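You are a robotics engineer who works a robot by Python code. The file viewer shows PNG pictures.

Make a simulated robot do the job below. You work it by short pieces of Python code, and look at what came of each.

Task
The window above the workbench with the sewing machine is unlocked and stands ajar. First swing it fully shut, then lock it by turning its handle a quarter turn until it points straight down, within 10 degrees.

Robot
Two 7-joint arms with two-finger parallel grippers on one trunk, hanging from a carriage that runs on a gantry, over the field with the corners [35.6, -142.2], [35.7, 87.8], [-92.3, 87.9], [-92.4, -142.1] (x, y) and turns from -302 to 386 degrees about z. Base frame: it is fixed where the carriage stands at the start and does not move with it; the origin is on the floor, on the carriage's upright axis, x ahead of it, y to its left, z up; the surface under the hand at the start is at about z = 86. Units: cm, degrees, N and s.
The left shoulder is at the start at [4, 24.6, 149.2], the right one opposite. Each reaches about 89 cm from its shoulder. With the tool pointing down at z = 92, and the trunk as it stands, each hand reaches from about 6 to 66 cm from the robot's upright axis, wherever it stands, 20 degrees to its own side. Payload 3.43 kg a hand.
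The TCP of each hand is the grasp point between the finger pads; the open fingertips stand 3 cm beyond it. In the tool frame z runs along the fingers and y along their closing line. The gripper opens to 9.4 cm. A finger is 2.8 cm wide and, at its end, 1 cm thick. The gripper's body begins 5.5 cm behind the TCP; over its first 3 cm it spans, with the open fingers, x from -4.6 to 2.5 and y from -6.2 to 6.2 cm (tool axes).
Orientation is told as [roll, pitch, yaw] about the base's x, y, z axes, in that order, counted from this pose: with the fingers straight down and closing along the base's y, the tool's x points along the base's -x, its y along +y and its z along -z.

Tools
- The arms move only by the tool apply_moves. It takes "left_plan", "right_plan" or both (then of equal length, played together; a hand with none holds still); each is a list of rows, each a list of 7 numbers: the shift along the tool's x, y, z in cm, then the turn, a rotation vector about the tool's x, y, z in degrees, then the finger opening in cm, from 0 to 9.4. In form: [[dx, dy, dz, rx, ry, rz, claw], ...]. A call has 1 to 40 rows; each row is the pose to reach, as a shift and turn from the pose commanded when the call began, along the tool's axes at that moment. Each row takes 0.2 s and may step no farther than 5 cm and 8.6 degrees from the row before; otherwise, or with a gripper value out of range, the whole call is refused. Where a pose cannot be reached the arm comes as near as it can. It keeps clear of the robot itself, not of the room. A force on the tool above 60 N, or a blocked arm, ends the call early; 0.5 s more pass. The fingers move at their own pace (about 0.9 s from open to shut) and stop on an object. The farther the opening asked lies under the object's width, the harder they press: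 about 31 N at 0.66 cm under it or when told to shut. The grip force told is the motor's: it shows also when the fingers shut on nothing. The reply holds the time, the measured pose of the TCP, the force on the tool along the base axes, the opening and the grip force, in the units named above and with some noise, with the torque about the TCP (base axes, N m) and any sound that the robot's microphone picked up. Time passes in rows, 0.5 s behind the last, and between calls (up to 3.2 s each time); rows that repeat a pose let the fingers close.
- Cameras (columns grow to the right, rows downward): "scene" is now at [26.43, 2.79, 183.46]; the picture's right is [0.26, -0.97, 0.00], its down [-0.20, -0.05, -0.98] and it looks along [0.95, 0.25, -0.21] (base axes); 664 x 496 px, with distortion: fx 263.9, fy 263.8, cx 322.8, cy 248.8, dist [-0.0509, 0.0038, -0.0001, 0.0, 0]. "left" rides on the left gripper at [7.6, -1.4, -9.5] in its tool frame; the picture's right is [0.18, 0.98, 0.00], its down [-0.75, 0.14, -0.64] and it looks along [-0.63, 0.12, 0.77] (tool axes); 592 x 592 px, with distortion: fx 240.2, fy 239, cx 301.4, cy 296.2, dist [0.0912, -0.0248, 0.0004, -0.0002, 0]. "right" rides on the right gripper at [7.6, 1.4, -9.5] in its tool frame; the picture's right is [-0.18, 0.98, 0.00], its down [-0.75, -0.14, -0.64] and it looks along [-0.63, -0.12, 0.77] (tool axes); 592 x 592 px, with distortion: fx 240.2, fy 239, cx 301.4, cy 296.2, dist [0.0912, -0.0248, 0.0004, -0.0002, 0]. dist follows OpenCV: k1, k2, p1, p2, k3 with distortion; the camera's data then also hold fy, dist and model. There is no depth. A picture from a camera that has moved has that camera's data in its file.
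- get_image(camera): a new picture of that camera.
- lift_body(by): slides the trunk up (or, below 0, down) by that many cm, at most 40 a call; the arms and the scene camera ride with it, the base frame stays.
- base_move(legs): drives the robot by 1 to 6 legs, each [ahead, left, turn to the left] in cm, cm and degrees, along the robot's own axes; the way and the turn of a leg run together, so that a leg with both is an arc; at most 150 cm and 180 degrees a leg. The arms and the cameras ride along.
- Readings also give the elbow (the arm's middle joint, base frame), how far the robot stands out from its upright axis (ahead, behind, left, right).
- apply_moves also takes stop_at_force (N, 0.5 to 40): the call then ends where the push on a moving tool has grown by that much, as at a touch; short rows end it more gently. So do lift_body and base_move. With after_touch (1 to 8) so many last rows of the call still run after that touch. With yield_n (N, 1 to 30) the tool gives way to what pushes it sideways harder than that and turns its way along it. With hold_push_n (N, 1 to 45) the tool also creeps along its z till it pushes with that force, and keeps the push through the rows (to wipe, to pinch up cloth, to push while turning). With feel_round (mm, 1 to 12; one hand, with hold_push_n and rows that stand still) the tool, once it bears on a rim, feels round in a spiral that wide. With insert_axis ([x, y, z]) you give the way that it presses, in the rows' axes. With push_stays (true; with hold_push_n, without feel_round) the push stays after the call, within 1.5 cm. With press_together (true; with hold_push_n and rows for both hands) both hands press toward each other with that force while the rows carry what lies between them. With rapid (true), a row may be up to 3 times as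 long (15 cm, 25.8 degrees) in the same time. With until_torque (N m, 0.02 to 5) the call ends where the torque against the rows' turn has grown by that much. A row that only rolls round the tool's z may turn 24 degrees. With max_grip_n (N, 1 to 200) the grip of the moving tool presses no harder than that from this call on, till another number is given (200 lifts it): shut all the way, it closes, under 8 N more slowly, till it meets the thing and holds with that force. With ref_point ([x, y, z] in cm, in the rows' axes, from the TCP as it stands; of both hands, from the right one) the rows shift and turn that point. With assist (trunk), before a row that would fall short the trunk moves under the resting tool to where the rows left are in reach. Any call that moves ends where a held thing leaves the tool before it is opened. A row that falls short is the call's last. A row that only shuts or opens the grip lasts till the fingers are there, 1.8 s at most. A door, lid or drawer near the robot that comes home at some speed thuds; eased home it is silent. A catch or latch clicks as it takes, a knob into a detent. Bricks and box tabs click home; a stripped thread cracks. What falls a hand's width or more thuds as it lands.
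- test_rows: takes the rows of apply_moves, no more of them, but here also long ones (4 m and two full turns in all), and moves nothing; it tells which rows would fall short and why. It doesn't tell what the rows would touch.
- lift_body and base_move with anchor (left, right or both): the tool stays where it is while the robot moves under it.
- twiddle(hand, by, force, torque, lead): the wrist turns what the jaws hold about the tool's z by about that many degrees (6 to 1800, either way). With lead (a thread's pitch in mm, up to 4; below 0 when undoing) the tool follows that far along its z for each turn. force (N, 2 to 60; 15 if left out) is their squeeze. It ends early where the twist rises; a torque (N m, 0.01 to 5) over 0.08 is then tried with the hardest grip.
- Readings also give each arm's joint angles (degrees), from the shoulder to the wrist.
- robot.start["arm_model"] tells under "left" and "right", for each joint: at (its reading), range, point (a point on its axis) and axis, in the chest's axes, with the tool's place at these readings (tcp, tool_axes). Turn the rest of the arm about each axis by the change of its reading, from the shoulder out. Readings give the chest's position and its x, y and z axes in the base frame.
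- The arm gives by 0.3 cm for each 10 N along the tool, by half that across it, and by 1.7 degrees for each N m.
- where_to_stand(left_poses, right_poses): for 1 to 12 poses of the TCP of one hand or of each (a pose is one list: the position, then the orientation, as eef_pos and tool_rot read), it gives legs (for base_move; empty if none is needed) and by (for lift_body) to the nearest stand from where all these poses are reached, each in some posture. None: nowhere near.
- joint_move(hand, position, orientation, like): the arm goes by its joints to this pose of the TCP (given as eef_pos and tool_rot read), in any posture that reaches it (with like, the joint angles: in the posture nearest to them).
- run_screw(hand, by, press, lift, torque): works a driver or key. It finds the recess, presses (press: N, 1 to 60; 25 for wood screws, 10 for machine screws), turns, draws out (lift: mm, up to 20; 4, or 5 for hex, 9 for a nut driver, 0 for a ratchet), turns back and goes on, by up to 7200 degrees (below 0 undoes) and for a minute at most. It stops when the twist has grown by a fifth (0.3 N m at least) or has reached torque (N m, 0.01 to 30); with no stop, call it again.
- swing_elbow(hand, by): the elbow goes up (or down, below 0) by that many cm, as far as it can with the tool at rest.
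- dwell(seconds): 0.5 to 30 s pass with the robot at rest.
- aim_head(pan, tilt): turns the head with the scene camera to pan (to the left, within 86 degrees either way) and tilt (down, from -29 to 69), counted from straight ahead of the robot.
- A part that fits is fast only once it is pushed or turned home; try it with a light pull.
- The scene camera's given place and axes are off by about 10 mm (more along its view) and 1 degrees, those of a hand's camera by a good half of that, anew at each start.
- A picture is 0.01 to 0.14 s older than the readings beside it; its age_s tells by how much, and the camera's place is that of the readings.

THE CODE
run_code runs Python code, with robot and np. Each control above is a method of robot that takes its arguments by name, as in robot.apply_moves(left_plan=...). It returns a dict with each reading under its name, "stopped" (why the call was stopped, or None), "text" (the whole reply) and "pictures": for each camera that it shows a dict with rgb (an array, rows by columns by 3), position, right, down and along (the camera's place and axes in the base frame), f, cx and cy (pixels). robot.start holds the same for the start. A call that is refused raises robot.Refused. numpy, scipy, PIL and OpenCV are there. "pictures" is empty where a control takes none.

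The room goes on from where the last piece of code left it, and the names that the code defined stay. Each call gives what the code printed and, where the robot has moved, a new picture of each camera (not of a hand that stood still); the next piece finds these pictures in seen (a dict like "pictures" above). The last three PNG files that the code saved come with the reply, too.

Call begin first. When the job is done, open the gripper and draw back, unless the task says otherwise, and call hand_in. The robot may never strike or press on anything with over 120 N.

Request:
begin()

```text
The code runs in /workdir/runs/start0.
time: 0.0
left_eef_pos: [32.5, 50.27, 99.85]
left_tool_rot: [0.0, 0.0, 0.0]
left_force: [0.0, 0.8, 0.7]
left_torque: [0.01, -0.03, 0.02]
left_gripper_width: 9.4
left_grasp_force: 0.1
left_joint angles: [3.7, 74.2, -30.4, 96.5, -65.3, -18.6, 97.2]
left_elbow: [7.3, 56.84, 138.77]
right_eef_pos: [46.06, 4.43, 100.04]
right_tool_rot: [0.0, 0.1, 0.0]
right_force: [1.0, 0.5, 0.5]
right_torque: [-0.01, 0.01, 0.01]
right_gripper_width: 9.43
right_grasp_force: 0.0
right_joint angles: [68.9, -2.8, -101.6, 61.1, -70.6, -13.5, 153.8]
right_elbow: [35.15, -19.82, 136.44]
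trunk travel left (down, up): [-72.5, 5.6]
robot x, y, heading: [0.08, 0.03, 0.1]
stands out: [53.8, 9.4, 63.8, 30.6]
chest position: [0.01, -0.12, 149.16]
chest axes: [[1.0, 0.0, 0.0], [0.0, 1.0, 0.0], [0.0, 0.0, 1.0]]
head pan, tilt: [14.9, 12.0]
at 0 s; pictures: scene, right, left
```

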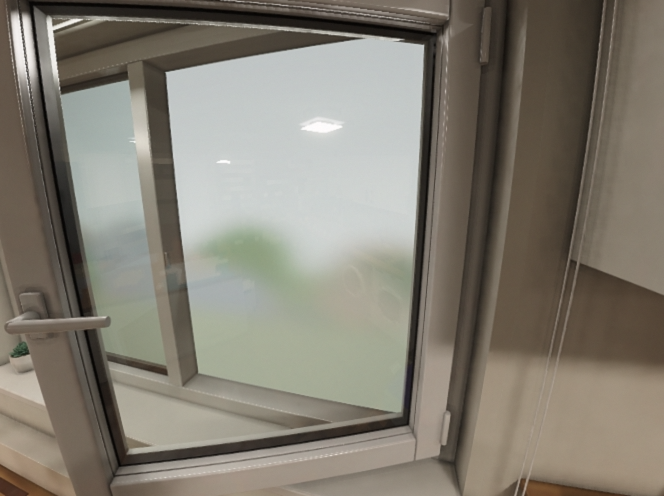

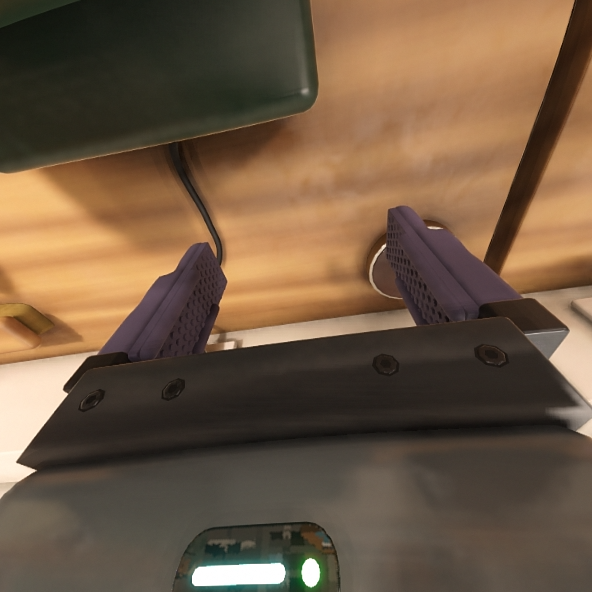

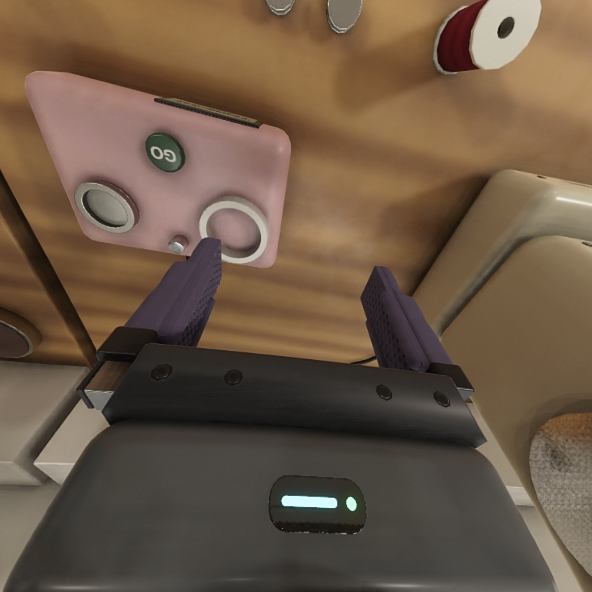

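```python
from PIL import Image
import json
print(robot.start.keys())
print(robot.start['arm_model'])
for k,v in robot.start['pictures'].items():
    print(k,{a:b for a,b in v.items() if a!='rgb'})
shots={}
shots['s0']=robot.start['pictures']['scene']
def save(p,name,scale=1):
    im=Image.fromarray(p['rgb'])
    if scale!=1: im=im.resize((int(im.width*scale),int(im.height*scale)),Image.LANCZOS)
    im.save(name)
for name,(pan,tilt) in {'a':(45,12),'b':(45,45),'c':(0,50)}.items():
    r=robot.aim_head(pan=pan,tilt=tilt)
    p=r['pictures'].get('scene') or robot.get_image(camera='scene')['pictures']['scene']
    shots[name]=p
    print({a:b for a,b in p.items() if a!='rgb'})
    save(p,name+'.png',1.5)
print(r['text'])
```

```text
dict_keys(['stopped', 'text', 'time', 'left_eef_pos', 'left_tool_rot', 'left_force', 'left_torque', 'left_gripper_width', 'left_grasp_force', 'left_joint angles', 'left_elbow', 'right_eef_pos', 'right_tool_rot', 'right_force', 'right_torque', 'right_gripper_width', 'right_grasp_force', 'right_joint angles', 'right_elbow', 'trunk travel left (down, up)', 'robot x, y, heading', 'stands out', 'chest position', 'chest axes', 'head pan, tilt', 'pictures', 'arm_model'])
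{'left': {'at': [3.72, 74.15, -30.41, 96.51, -65.27, -18.63, 97.19], 'range': [[-66.0, 170.0], [-23.0, 147.0], [-147.0, 147.0], [2.0, 144.0], [-84.0, 84.0], [-115.0, 115.0], [-172.0, 172.0]], 'point': [[4.0, 17.32, 0.0], [4.0, 24.62, 0.0], [4.18, 34.4, -2.77], [7.39, 56.78, -10.57], [32.79, 52.74, -22.79], [32.48, 50.27, -30.2], [32.48, 50.27, -35.7]], 'axis': [[0.0, -1.0, 0.0], [0.9979, 0.0, 0.0648], [-0.0177, -0.962, 0.2725], [-0.4513, -0.2355, -0.8607], [-0.1187, -0.9401, 0.3195], [-0.9921, 0.1253, -0.0001], [-0.0001, 0.0001, 1.0]], 'slides': [False, False, False, False, False, False, False], 'tcp': [32.48, 50.27, -49.2], 'tool_axes': [[-1.0, 0.0, -0.0001], [0.0, 1.0, -0.0001], [0.0001, -0.0001, -1.0]]}, 'right': {'at': [68.87, -2.85, -101.62, 61.09, -70.62, -13.45, 153.8], 'range': [[-66.0, 170.0], [-23.0, 147.0], [-147.0, 147.0], [2.0, 144.0], [-84.0, 84.0], [-115.0, 115.0], [-172.0, 172.0]], 'point': [[4.0, -17.32, 0.0], [4.0, -24.62, 0.0], [13.47, -24.11, -3.66], [35.2, -19.88, -12.73], [47.75, 3.7, -22.6], [46.12, 4.5, -30.2], [46.12, 4.5, -35.7]], 'axis': [[0.0, -1.0, 0.0], [-0.3604, 0.0, -0.9328], [0.9316, 0.0497, -0.36], [0.3437, 0.2012, 0.9173], [0.8725, -0.4295, -0.2327], [0.4416, 0.8972, -0.0004], [-0.0003, -0.0003, -1.0]], 'slides': [False, False, False, False, False, False, False], 'tcp': [46.11, 4.49, -49.2], 'tool_axes': [[-1.0, 0.0, 0.0003], [0.0, 1.0, -0.0003], [-0.0003, -0.0003, -1.0]]}}
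scene {'position': array([ 26.43,   2.79, 183.46]), 'right': array([ 0.2578, -0.9662,  0.    ]), 'down': array([-0.201 , -0.0536, -0.9781]), 'along': array([ 0.9451,  0.2522, -0.208 ]), 'f': 263.9, 'cx': 322.8, 'cy': 248.8, 'fy': 263.8, 'dist': array([-0.0509,  0.0038, -0.0001,  0.    ,  0.    ]), 'model': 'radial', 'age_s': 0.035}
right {'position': array([ 38.39,   6.04, 109.65]), 'right': array([0.1839, 0.9829, 0.0013]), 'down': array([ 0.754 , -0.142 ,  0.6413]), 'along': array([ 0.6306, -0.117 , -0.7672]), 'f': 240.2, 'cx': 301.4, 'cy': 296.2, 'fy': 239.0, 'dist': array([ 0.0912, -0.0248,  0.0004, -0.0002,  0.    ]), 'model': 'radial', 'age_s': 0.037}
left {'position': array([ 24.85,  48.75, 109.46]), 'right': array([-1.842e-01,  9.829e-01,  1.000e-04]), 'down': array([0.7537, 0.1411, 0.6419]), 'along': array([ 0.6309,  0.1183, -0.7668]), 'f': 240.2, 'cx': 301.4, 'cy': 296.2, 'fy': 239.0, 'dist': array([ 0.0912, -0.0248,  0.0004, -0.0002,  0.    ]), 'model': 'radial', 'age_s': 0.03}
{'position': array([ 23.64,   7.63, 183.46]), 'right': array([ 0.7063, -0.7079,  0.    ]), 'down': array([-0.1473, -0.1469, -0.9781]), 'along': array([ 0.6924,  0.6908, -0.208 ]), 'f': 263.9, 'cx': 322.8, 'cy': 248.8, 'fy': 263.8, 'dist': array([-0.0509,  0.0038, -0.0001,  0.    ,  0.    ]), 'model': 'radial', 'age_s': 0.018}
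{'position': array([ 22.51,   6.5 , 177.54]), 'right': array([ 0.7064, -0.7079,  0.    ]), 'down': array([-0.5005, -0.4995, -0.7071]), 'along': array([ 0.5005,  0.4995, -0.7071]), 'f': 263.9, 'cx': 322.8, 'cy': 248.8, 'fy': 263.8, 'dist': array([-0.0509,  0.0038, -0.0001,  0.    ,  0.    ]), 'model': 'radial', 'age_s': 0.032}
{'position': array([2.4660e+01, 1.0000e-02, 1.7675e+02]), 'right': array([ 0.0013, -1.    ,  0.    ]), 'down': array([-0.7669, -0.001 , -0.6417]), 'along': array([ 0.6417,  0.0008, -0.7669]), 'f': 263.9, 'cx': 322.8, 'cy': 248.8, 'fy': 263.8, 'dist': array([-0.0509,  0.0038, -0.0001,  0.    ,  0.    ]), 'model': 'radial', 'age_s': 0.019}
time: 4.2
left_eef_pos: [32.5, 50.27, 99.85]
left_tool_rot: [0.0, 0.0, 0.0]
left_force: [-0.5, -0.5, 0.1]
left_torque: [-0.03, -0.02, -0.01]
left_gripper_width: 9.4
left_grasp_force: 0.1
left_joint angles: [3.7, 74.2, -30.4, 96.5, -65.3, -18.6, 97.2]
left_elbow: [7.3, 56.84, 138.77]
right_eef_pos: [46.06, 4.43, 100.04]
right_tool_rot: [0.0, 0.1, 0.0]
right_force: [-0.2, -0.1, 0.7]
right_torque: [0.0, 0.02, -0.02]
right_gripper_width: 9.43
right_grasp_force: 0.1
right_joint angles: [68.9, -2.8, -101.6, 61.1, -70.6, -13.5, 153.8]
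right_elbow: [35.15, -19.82, 136.44]
trunk travel left (down, up): [-72.5, 5.6]
robot x, y, heading: [0.08, 0.03, 0.1]
stands out: [53.8, 9.4, 63.8, 30.6]
chest position: [0.01, -0.12, 149.16]
chest axes: [[1.0, 0.0, 0.0], [0.0, 1.0, 0.0], [0.0, 0.0, 1.0]]
head pan, tilt: [0.1, 50.1]
at 4 s; pictures: scene, a.png, b.png, c.png
```

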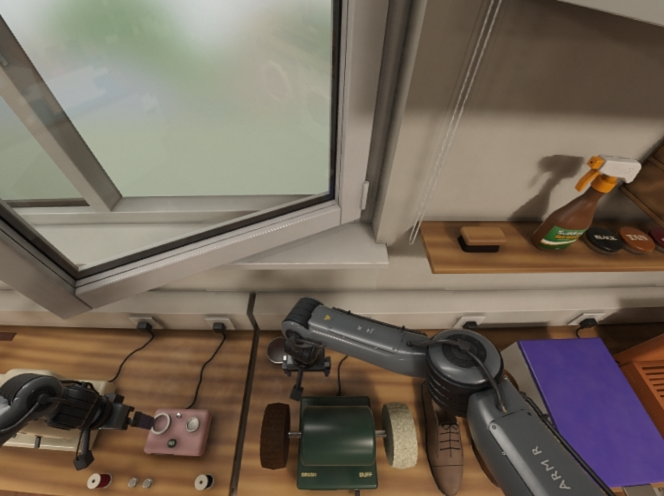

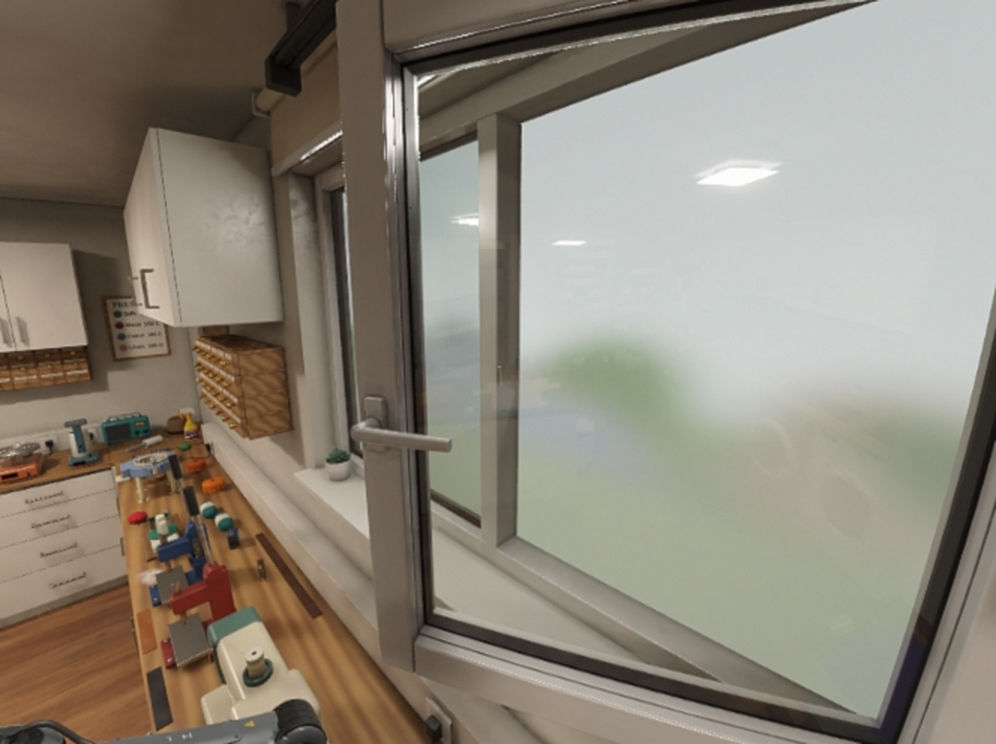

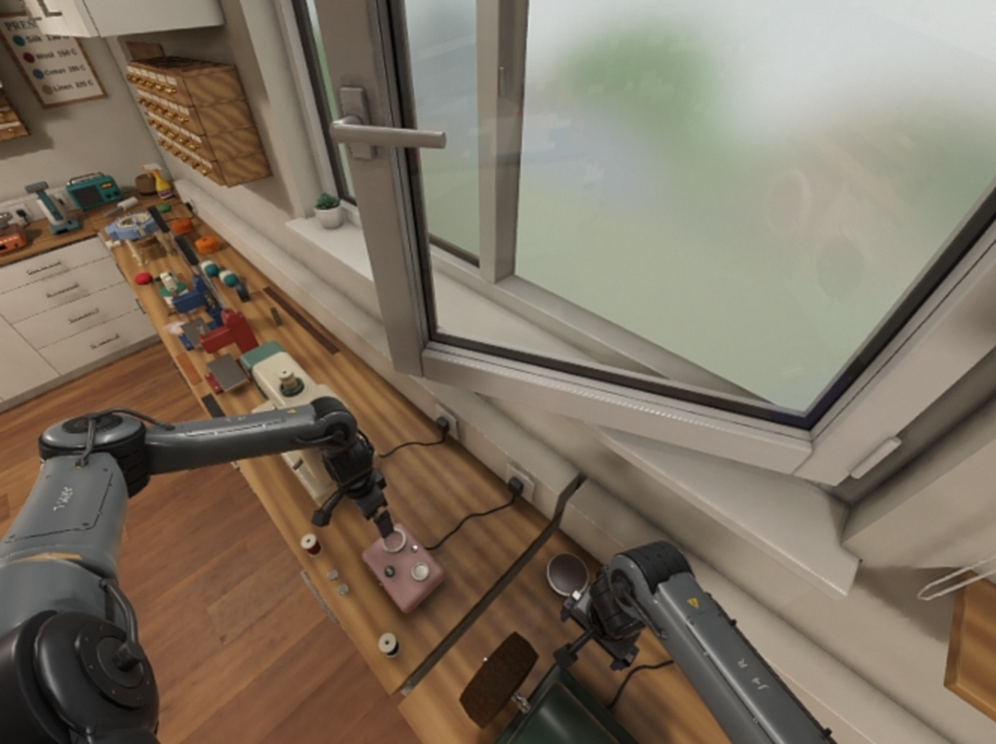

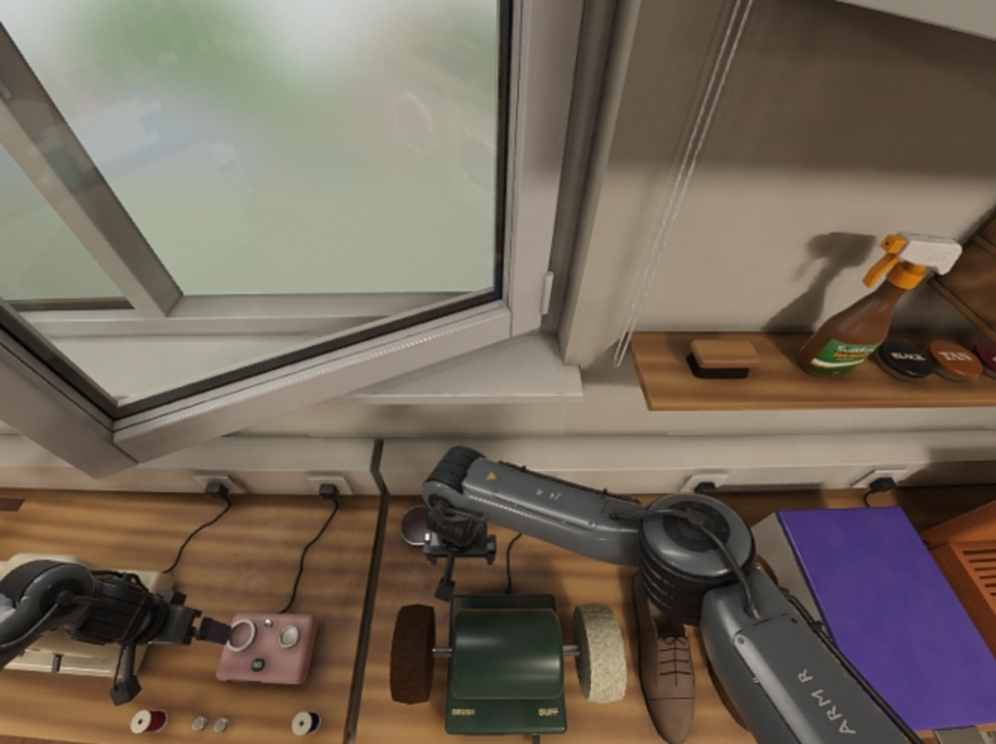

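```python
import cv2
from scipy.spatial.transform import Rotation as Rot
np.set_printoptions(precision=2,suppress=True)
def Kd(p):
    return np.array([[p['f'],0,p['cx']],[0,p.get('fy',p['f']),p['cy']],[0,0,1.]]), np.array(p['dist'],float)
def ray(p,u,v):
    K,d=Kd(p)
    x,y=cv2.undistortPointsIter(np.array([[[u,v]]],float),K,d,None,None,(3,100,1e-9))[0,0]
    w=np.array(p['right'])*x+np.array(p['down'])*y+np.array(p['along'])
    return np.array(p['position'],float), w/np.linalg.norm(w)
def proj(p,X):
    K,d=Kd(p)
    X=np.atleast_2d(X)-np.array(p['position'])
    R=np.array([p['right'],p['down'],p['along']])
    return cv2.projectPoints((X@R.T).reshape(-1,1,3),np.zeros(3),np.zeros(3),K,d)[0].reshape(-1,2)
def tri(obs):
    A=np.zeros((3,3));b=np.zeros(3)
    for p,u,v in obs:
        o,w=ray(p,u,v);M=np.eye(3)-np.outer(w,w);A+=M;b+=M@o
    X=np.linalg.solve(A,b)
    return X,[ (proj(p,X)[0]-[u,v]).round(1).tolist() for p,u,v in obs]
def onplane(p,u,v,n,c):
    o,w=ray(p,u,v);n=np.array(n,float);t=(c-o@n)/(w@n);return o+t*w
s=shots
print('tip',tri([(s['s0'],108,322),(s['a'],449/1.5,445/1.5),(s['b'],443/1.5,140/1.5)]))
print('glass BL',tri([(s['s0'],120,464),(s['a'],426/1.5,623/1.5),(s['b'],432/1.5,341/1.5),(s['c'],116/1.5,418/1.5)]))
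print('glass BR',tri([(s['s0'],409,424),(s['b'],811/1.5,428/1.5),(s['c'],502/1.5,298/1.5)]))
print('hinge',tri([(s['s0'],446,428),(s['b'],876/1.5,457/1.5),(s['c'],548/1.5,293/1.5)]))
print('sash BL',tri([(s['a'],385/1.5,664/1.5),(s['b'],395/1.5,370/1.5),(s['c'],96/1.5,477/1.5)]))
```

```text
tip (array([ 48.58,  37.77, 167.37]), [[-0.6, -1.1], [-0.2, 0.7], [0.6, 0.4]])
glass BL (array([ 51.65,  47.83, 135.41]), [[0.8, 0.3], [-0.4, 0.3], [-0.4, -0.6], [0.1, -0.2]])
glass BR (array([ 74.52,  -2.79, 136.38]), [[-1.4, -0.5], [0.3, 2.3], [0.1, -1.4]])
hinge (array([ 73.85,  -9.87, 137.76]), [[-1.4, -0.7], [0.6, 2.1], [0.0, -0.9]])
sash BL (array([ 44.78,  48.75, 132.49]), [[-1.4, -0.0], [1.3, 0.5], [-0.6, -0.4]])
at 4 s; pictures: none, as the robot has not moved
```

```python
R0=np.diag([-1.,1,-1])
def rpy2R(r): return Rot.from_euler('xyz',r,degrees=True).as_matrix()@R0
def R2rpy(R): return Rot.from_matrix(R@R0).as_euler('xyz',degrees=True)
last=r
def pose(h,r=None):
    r=r or last
    return np.array(r[h+'_eef_pos'],float), rpy2R(r[h+'_tool_rot'])
def rows_to(h,wps,claw,step=3.0,astep=6.0,start=None):
    p0,Ra=start or pose(h)
    rows=[];pp,Rp=p0,Ra
    for p,R in wps:
        p=np.array(p,float); R=Rp if R is None else R
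        rv=Rot.from_matrix(Rp.T@R).as_rotvec()
        n=max(1,int(np.ceil(max(np.linalg.norm(p-pp)/step,np.degrees(np.linalg.norm(rv))/astep))))
        for i in range(1,n+1):
            pi=pp+(p-pp)*i/n; Ri=Rp@Rot.from_rotvec(rv*i/n).as_matrix()
            rows.append([*(Ra.T@(pi-p0)),*Rot.from_matrix(Ra.T@Ri).as_rotvec(degrees=True),claw])
        pp,Rp=p,R
    return [[float(x) for x in q] for q in rows]
def show(r,hs=('left',)):
    global last; last=r
    print('stopped',r['stopped'])
    for h in hs:
        print(h,'pos',r[h+'_eef_pos'],'rot',r[h+'_tool_rot'],'F',r[h+'_force'],'T',r[h+'_torque'],'w',r[h+'_gripper_width'],'g',r[h+'_grasp_force'],'q',r[h+'_joint angles'],'elb',r[h+'_elbow'])
L=rows_to('left',[([32.5,50.3,108],None),([27,48,118],None)],9.4,step=2.5)
Rr=rows_to('right',[([46,4.4,114],None),([42,-3,118],None)],9.4,step=2.5)
n=max(len(L),len(Rr)); L+= [L[-1]]*(n-len(L)); Rr+=[Rr[-1]]*(n-len(Rr))
print(robot.test_rows(left_plan=L,right_plan=Rr)['text'])
```

```text
right hand would fall short: row 9, 10 (row 9: joint 5, 7 at its end (1 is at the shoulder); short by 1.1 cm and 0.0 degrees; another posture of the arm reaches the last pose; with assist the robot looks for a place from which the rows are in reach)
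at 4 s; pictures: scene
```

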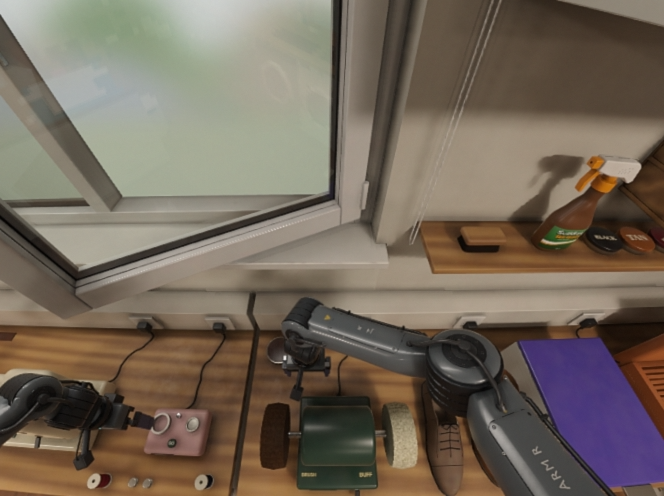

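```python
L=rows_to('left',[([32.5,50.3,108],None),([28,48,118],rpy2R([0,-10,0]))],9.4,step=2.5)
Rr=rows_to('right',[([46,4.4,112],None),([46,2,119],rpy2R([0,-15,0]))],9.4,step=2.5)
n=max(len(L),len(Rr)); L+= [L[-1]]*(n-len(L)); Rr+=[Rr[-1]]*(n-len(Rr))
t=robot.test_rows(left_plan=L,right_plan=Rr)['text'];print(t)
if 'short' not in t:
    r=robot.apply_moves(left_plan=L,right_plan=Rr);show(r,('left','right'))
```

```text
right hand would fall short: row 7, 8, 9 (row 7: joint 5, 7 at its end (1 is at the shoulder); short by 0.8 cm and 2.0 degrees; another posture of the arm reaches the last pose; with assist the robot looks for a place from which the rows are in reach)
at 4 s; pictures: scene
```

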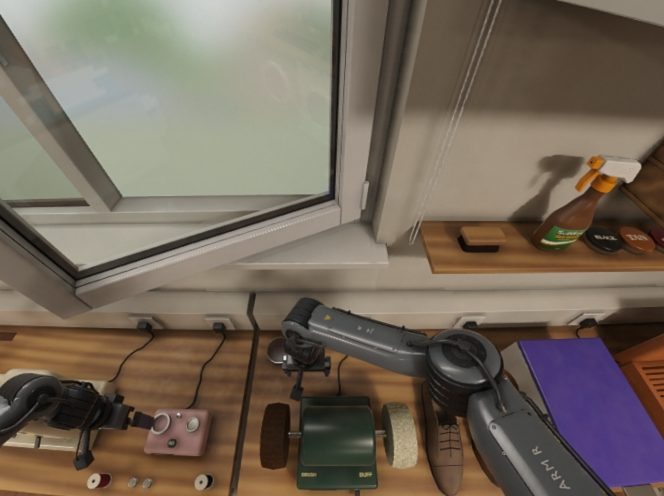

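```python
for tgt,rp in [([46,2,118],[0,-10,25]),([46,2,118],[0,-10,-25]),([46,4,118],[15,-15,25]),([46,4,114],[0,0,0])]:
    Rr=rows_to('right',[([46,4.4,110],None),(tgt,rpy2R(rp))],9.4,step=2.5)
    print(tgt,rp,robot.test_rows(right_plan=Rr)['text'])
```

```text
[46, 2, 118] [0, -10, 25] every row is in reach
[46, 2, 118] [0, -10, -25] right hand would fall short: row 6, 7, 8, 9 (row 6: joint 5, 7 at its end (1 is at the shoulder); short by 1.1 cm and 4.0 degrees; another posture of the arm reaches the last pose; with assist the robot looks for a place from which the rows are in reach)
[46, 4, 118] [15, -15, 25] every row is in reach
[46, 4, 114] [0, 0, 0] every row is in reach
at 4 s; pictures: scene
```

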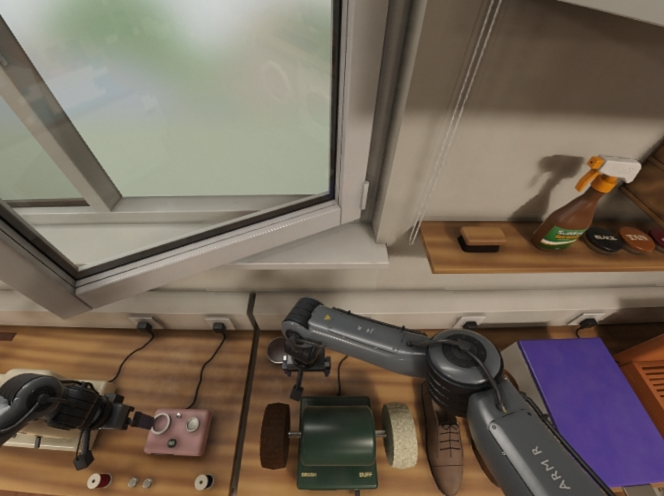

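```python
L=rows_to('left',[([32.5,50.3,108],None),([28,48,118],rpy2R([0,-10,0]))],9.4,step=2.5)
Rr=rows_to('right',[([46,4.4,110],None),([46,2,118],rpy2R([0,-10,25]))],9.4,step=2.5)
n=max(len(L),len(Rr)); L+= [L[-1]]*(n-len(L)); Rr+=[Rr[-1]]*(n-len(Rr))
r=robot.apply_moves(left_plan=L,right_plan=Rr);show(r,('left','right'))
```

```text
stopped None
left pos [27.96, 47.88, 118.23] rot [0.2, -9.7, 0.2] F [-0.3, -0.8, -0.4] T [-0.01, -0.02, -0.02] w 9.4 g 0.1 q [10.7, 118.6, -44.9, 132.7, -39.5, -3.5, 119.1] elb [3.51, 55.33, 163.89]
right pos [46.01, 2.12, 117.89] rot [0.0, -10.0, 24.8] F [0.4, 0.8, -0.7] T [-0.02, 0.02, 0.0] w 9.43 g 0.0 q [92.9, 9.8, -102.1, 96.7, -73.4, -7.3, 151.7] elb [37.91, -27.32, 150.47]
at 6 s; pictures: scene, right, left
```

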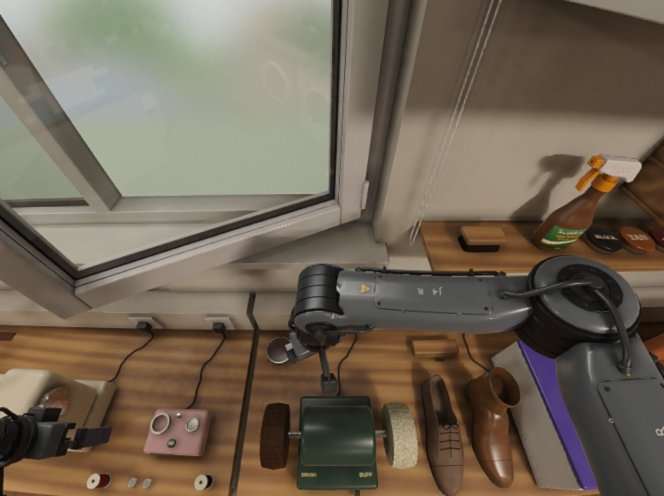

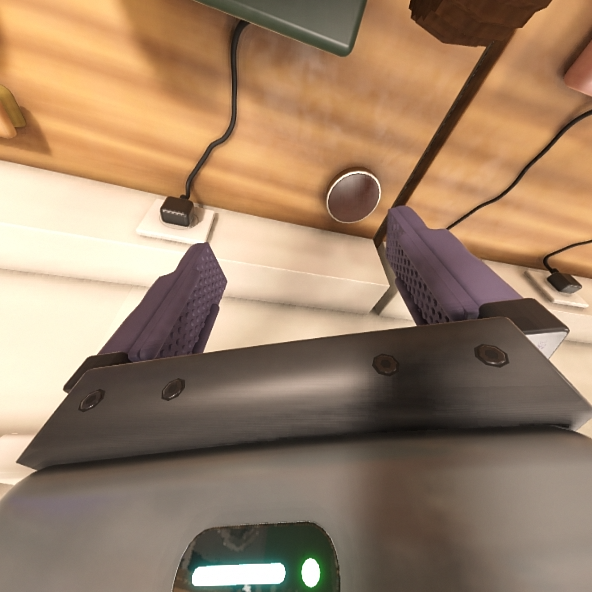

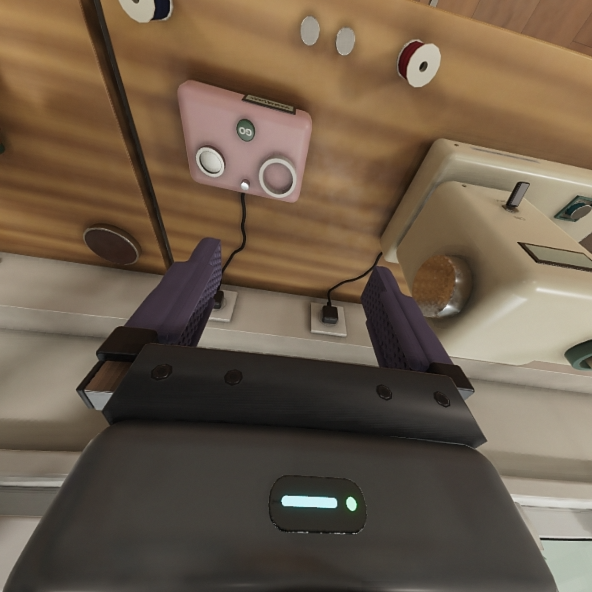

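```python
r=robot.aim_head(pan=30,tilt=14)
shots['d']=r['pictures'].get('scene') or robot.get_image(camera='scene')['pictures']['scene']
r=robot.base_move(legs=[[-30,0,0]]);show(r,('left','right'))
print(r['robot x, y, heading'],r['chest position'])
shots['e']=robot.get_image(camera='scene')['pictures']['scene']
save(shots['d'],'d.png',2);save(shots['e'],'e.png',2)
```

```text
stopped None
left pos [-1.54, 47.99, 118.12] rot [0.1, -9.7, 0.2] F [0.3, -0.6, 0.5] T [0.03, -0.01, 0.03] w 9.4 g 0.2 q [10.7, 118.5, -44.8, 132.6, -39.6, -3.5, 119.0] elb [-26.06, 55.41, 163.55]
right pos [16.34, 2.11, 117.92] rot [0.0, -10.0, 24.9] F [0.3, 0.8, 0.2] T [-0.03, 0.04, 0.02] w 9.43 g 0.1 q [92.9, 9.9, -102.1, 96.8, -73.4, -7.4, 151.7] elb [8.45, -27.34, 149.89]
[-29.61, -0.42, -0.2] [-29.48, 0.13, 149.07]
at 10 s; pictures: scene, right, left, d.png, e.png
```

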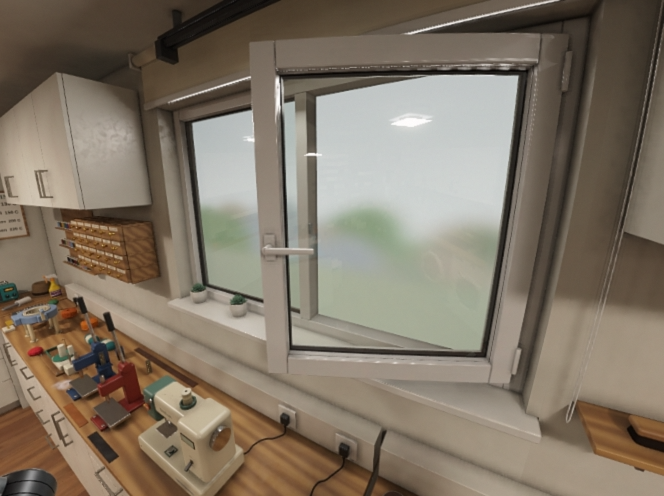

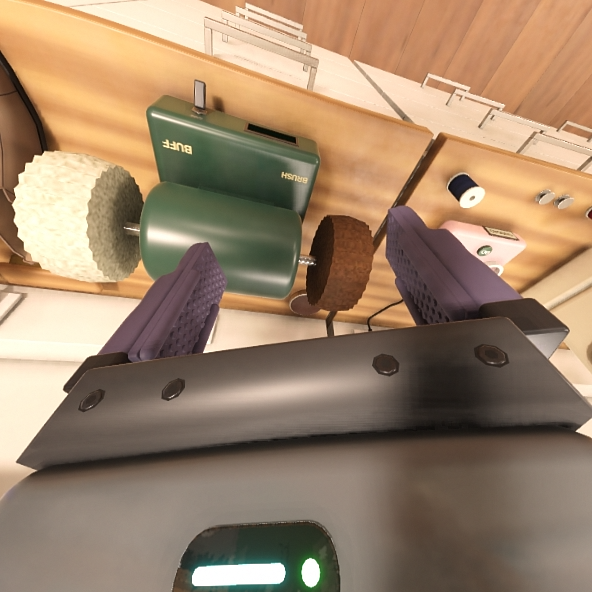

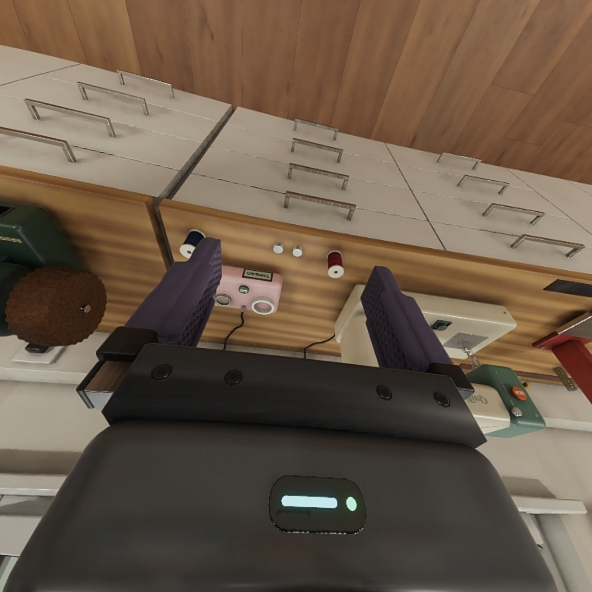

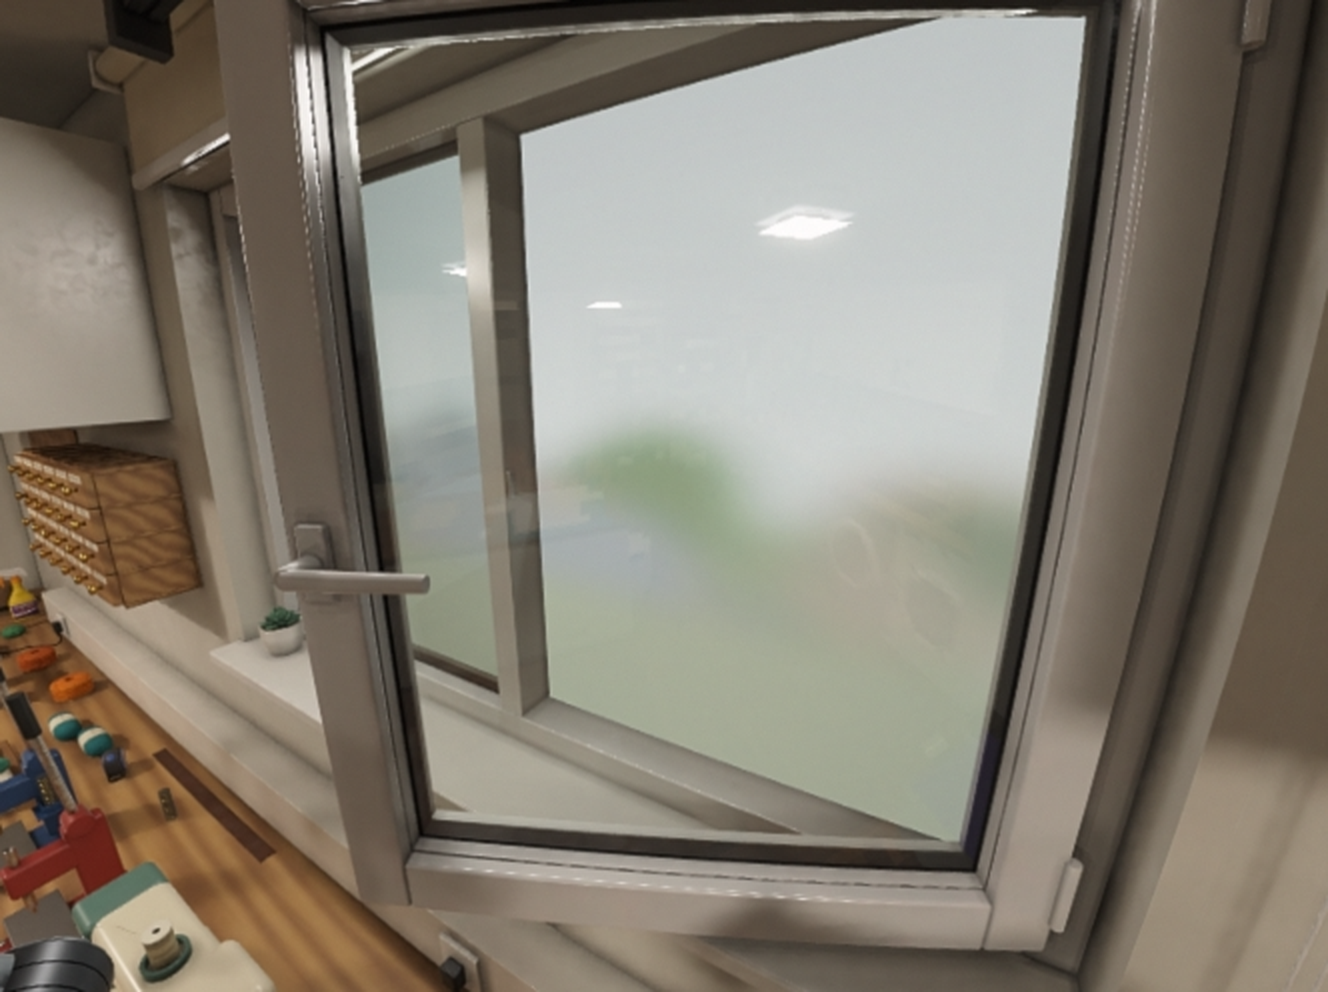

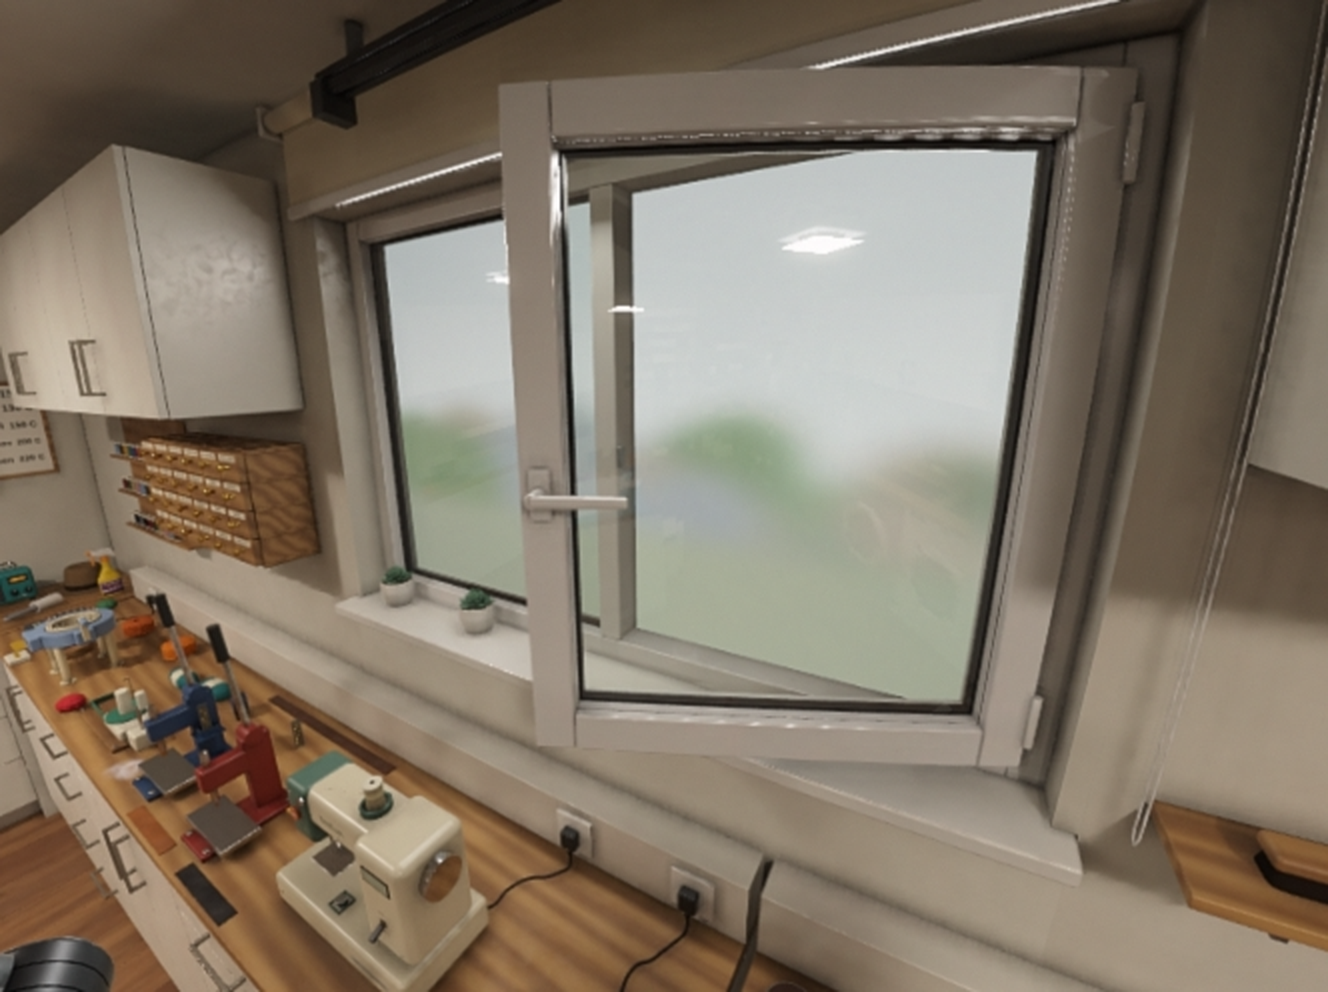

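```python
s=shots
def T(*obs): return tri([(s[k],u/sc,v/sc) for k,sc,u,v in obs])
print('tip',T(('s0',1,108,322),('a',1.5,449,445),('b',1.5,443,140),('d',2,426,584),('e',2,625,503)))
print('elbow of lever',T(('a',1.5,360,434),('b',1.5,342,131),('d',2,290,577),('e',2,532,501)))
print('plate top',T(('a',1.5,375,398),('b',1.5,352,88),('d',2,309,525),('e',2,538,468)))
print('plate bot',T(('a',1.5,377,451),('b',1.5,362,158),('d',2,320,602),('e',2,541,521)))
print('hinge lo',T(('s0',1,446,428),('b',1.5,876,457),('c',1.5,548,293),('d',2,1066,895),('e',2,1033,722)))
print('hinge hi bottom',T(('s0',1,484,64),('d',2,1252,47),('e',2,1129,182)))
print('sash BL',T(('a',1.5,385,664),('b',1.5,395,370),('c',1.5,96,477),('d',2,359,900),('e',2,538,744)))
print('joint BL',T(('a',1.5,414,670),('b',1.5,422,377),('c',1.5,135,461),('d',2,410,904),('e',2,576,746)))
print('joint BR',T(('s0',1,414,461),('c',1.5,512,335),('d',2,984,949),('e',2,977,765)))
print('mullion base',T(('s0',1,183,387),('a',1.5,497,548),('b',1.5,494,283),('c',1.5,165,317),('d',2,523,714),('e',2,619,640)))
def Rtool(yaw,roll):
    # z horizontal with given yaw; roll 0 = camera down, 90 = camera left, 180 = camera up
    return Rot.from_euler('z',yaw,degrees=True).as_matrix()@rpy2R([0,-90,0])@Rot.from_euler('z',roll,degrees=True).as_matrix()
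print(Rtool(0,90))
L=rows_to('left',[([10,46,130],rpy2R([0,-50,0])),([18,42,150],Rtool(10,20)),([22,38,165],Rtool(25,90))],9.4,step=3.5,astep=7)
print(len(L),robot.test_rows(left_plan=L)['text'])
```

```text
tip (array([ 49.68,  39.26, 166.67]), [[0.6, -1.5], [-0.8, 0.3], [-0.1, 2.1], [-0.3, -0.3], [0.4, -0.4]])
elbow of lever (array([ 44.97,  50.28, 166.53]), [[-0.3, -1.3], [-0.3, 2.2], [0.3, -0.2], [0.4, -0.2]])
plate top (array([ 47.89,  51.63, 170.1 ]), [[-0.9, -0.6], [-0.2, 1.1], [0.9, -0.6], [0.3, 0.1]])
plate bot (array([ 47.42,  51.17, 163.18]), [[-1.0, -0.5], [0.7, 1.7], [0.2, -0.4], [0.2, -0.4]])
hinge lo (array([ 76.35, -10.65, 135.57]), [[-0.7, -1.5], [-0.4, 2.8], [1.0, -0.2], [-0.7, -0.2], [-0.9, -1.0]])
hinge hi bottom (array([ 77.34, -10.45, 204.13]), [[0.2, -0.4], [-0.2, 0.5], [-0.1, -0.0]])
sash BL (array([ 46.84,  53.41, 127.58]), [[-2.9, -2.0], [0.0, 1.1], [2.2, 0.4], [1.0, -0.6], [0.9, -0.6]])
joint BL (array([ 49.14,  48.31, 128.05]), [[-1.3, 0.5], [0.4, 0.4], [3.0, 0.6], [-0.8, -0.8], [-0.2, -1.6]])
joint BR (array([ 73.75,  -4.93, 127.96]), [[0.5, -1.4], [0.6, 1.2], [-1.2, 0.3], [-0.2, -0.7]])
mullion base (array([ 78.89,  59.45, 128.46]), [[-0.5, -1.4], [-1.4, -0.3], [0.4, 1.4], [2.2, -0.3], [-0.9, 0.9], [0.4, -0.9]])
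[[-0.  0.  1.]
 [ 1.  0.  0.]
 [-0.  1. -0.]]
24 every row is in reach
at 10 s; pictures: scene
```

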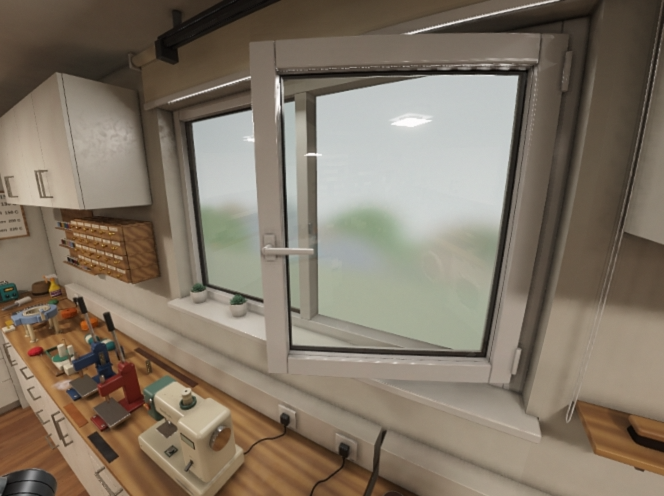

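```python
r=robot.apply_moves(left_plan=L);show(r)
shots['L1']=r['pictures']['left']
```

```text
stopped None
left pos [21.88, 38.02, 165.17] rot [89.8, 0.1, -64.9] F [-0.6, -0.3, 0.1] T [0.01, 0.02, 0.0] w 9.4 g 0.1 q [-1.7, 138.7, 26.7, 128.8, -63.4, -40.7, 87.8] elb [-21.94, 45.9, 175.31]
Traceback (most recent call last):
  File "code9", line 3, in <module>
    shots['L1']=r['pictures']['left']
                ~~~~~~~~~~~~~^^^^^^^^
KeyError: 'left'
at 16 s; pictures: scene, left
```

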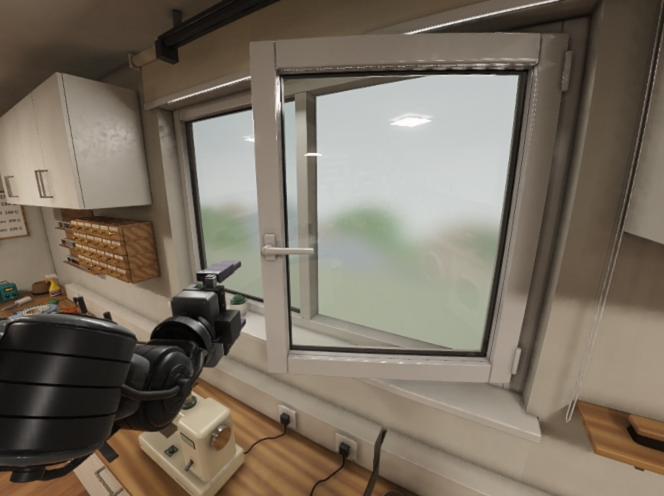

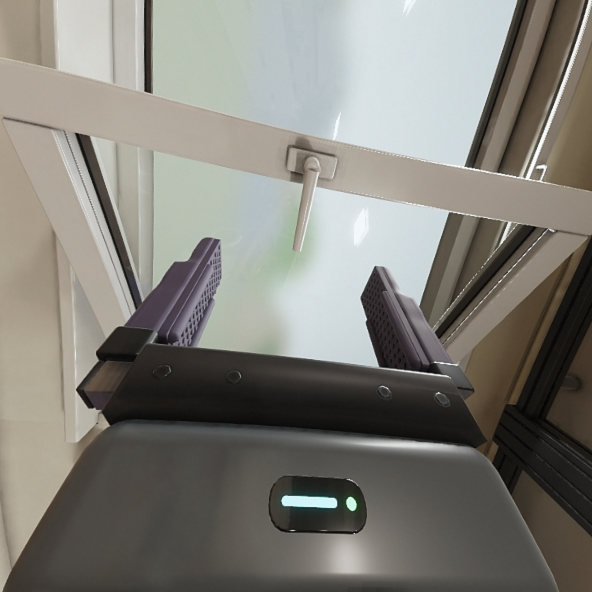

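```python
shots['L1']=seen['left']
save(shots['L1'],'L1.png',2)
from scipy.optimize import least_squares
AM=robot.start['arm_model']
def fk(h,q):
    m=AM[h];Rr=np.eye(3);t=np.zeros(3);pts=[]
    for i in range(7):
        a=np.array(m['axis'][i]);p=np.array(m['point'][i])
        pts.append(Rr@p+t)
        Ri=Rot.from_rotvec(a*np.radians(q[i]-m['at'][i])).as_matrix()
        t=Rr@(p-Ri@p)+t;Rr=Rr@Ri
    return Rr@np.array(m['tcp'])+t, Rr@np.array(m['tool_axes']).T, np.array(pts)
q=last['left_joint angles'];p,R,pts=fk('left',q);print(p+last['chest position'],R2rpy(R),pts[3]+last['chest position'])
def ik(h,p,R,q0,w=0.02):
    rg=np.array(AM[h]['range']);mid=rg.mean(1);half=(rg[:,1]-rg[:,0])/2
    def f(q):
        a,B,_=fk(h,q)
        return np.r_[a-p,Rot.from_matrix(R.T@B).as_rotvec(degrees=True)*0.5,w*10*((q-mid)/half)**3]
    s=least_squares(f,np.clip(q0,rg[:,0]+1,rg[:,1]-1),bounds=(rg[:,0],rg[:,1]))
    return s.x,np.linalg.norm(s.fun[:6])
H=np.array([76.5,-10.5,0])
def Rz(a): return Rot.from_euler('z',a,degrees=True).as_matrix()
G=np.array([46.5,46.8,166.6])
for chest in ([-5,15,154],[-5,25,154],[0,25,154],[-5,35,154]):
    print(chest)
    q0=np.array([20,60,0,110,0,0,0.])
    for a,roll in [(0,90),(-12,90),(-25,90),(-25,135),(-25,180)]:
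        g=H+Rz(a)@(G-H)
        q0,e=ik('left',g-chest,Rtool(25+a,roll),q0)
        print('  ',a,roll,q0.round(0),round(e,2),fk('left',q0)[2][3]+chest)
```

```text
[ 21.98  37.97 165.15] [ 89.71   0.06 -64.99] [-21.99  45.81 175.38]
[-5, 15, 154]
   0 90 [ 53.  47. -23. 135.  -2. -98. -42.] 0.0 [ 20.    63.35 141.62]
   -12 90 [ 82.  63. -52. 111. -41. -57.  13.] 0.0 [ 16.46  68.81 153.52]
   -25 90 [ 75.  45. -38.  75. -26. -30. -23.] 0.0 [ 24.14  62.15 149.78]
   -25 135 [ 80.  48. -48.  75. -24. -28. -62.] 0.0 [ 23.35  63.27 151.76]
   -25 180 [ 91.  52. -68.  76. -20. -25. -95.] 0.0 [ 22.01  64.62 155.71]
[-5, 25, 154]
   0 90 [  75.   42.  -51.  131.   -2. -111.  -28.] 0.0 [ 25.59  70.25 149.02]
   -12 90 [ 66.  41. -32. 113. -36. -76.  -9.] 0.0 [ 24.45  70.61 145.7 ]
   -25 90 [ 76.  38. -44.  81. -21. -41. -22.] 0.0 [ 26.65  68.96 149.66]
   -25 135 [ 80.  41. -51.  81. -21. -40. -61.] 0.0 [ 26.17  69.93 151.42]
   -25 180 [ 92.  45. -69.  81. -20. -36. -93.] 0.0 [ 25.    71.47 155.93]
[0, 25, 154]
   0 90 [  74.   44.  -49.  140.    0. -115.  -32.] 1.08 [ 29.63  71.33 148.58]
   -12 90 [ 55.  36. -31. 123.  25. -84. -70.] 0.0 [ 28.87  68.04 139.86]
   -25 90 [ 75.  46. -45.  93. -27. -45. -12.] 0.0 [ 28.97  72.34 149.79]
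   -25 135 [ 78.  47. -49.  93. -26. -44. -54.] 0.0 [ 28.66  72.84 150.83]
   -25 180 [ 89.  51. -65.  93. -25. -42. -89.] 0.0 [ 27.46  74.24 154.98]
[-5, 35, 154]
   0 90 [  88.   30.  -67.  124.    0. -115.  -22.] 1.9 [ 29.73  74.21 153.91]
   -12 90 [ 76.  32. -48. 110. -25. -86. -11.] 0.0 [ 28.43  75.8  148.57]
   -25 90 [ 81.  31. -54.  81. -16. -49. -19.] 0.0 [ 29.34  74.77 151.24]
   -25 135 [ 84.  32. -57.  81. -17. -49. -60.] 0.0 [ 29.14  75.33 152.46]
   -25 180 [ 94.  35. -72.  80. -20. -46. -90.] 0.0 [ 28.32  76.63 156.91]
at 16 s; pictures: L1.png
```

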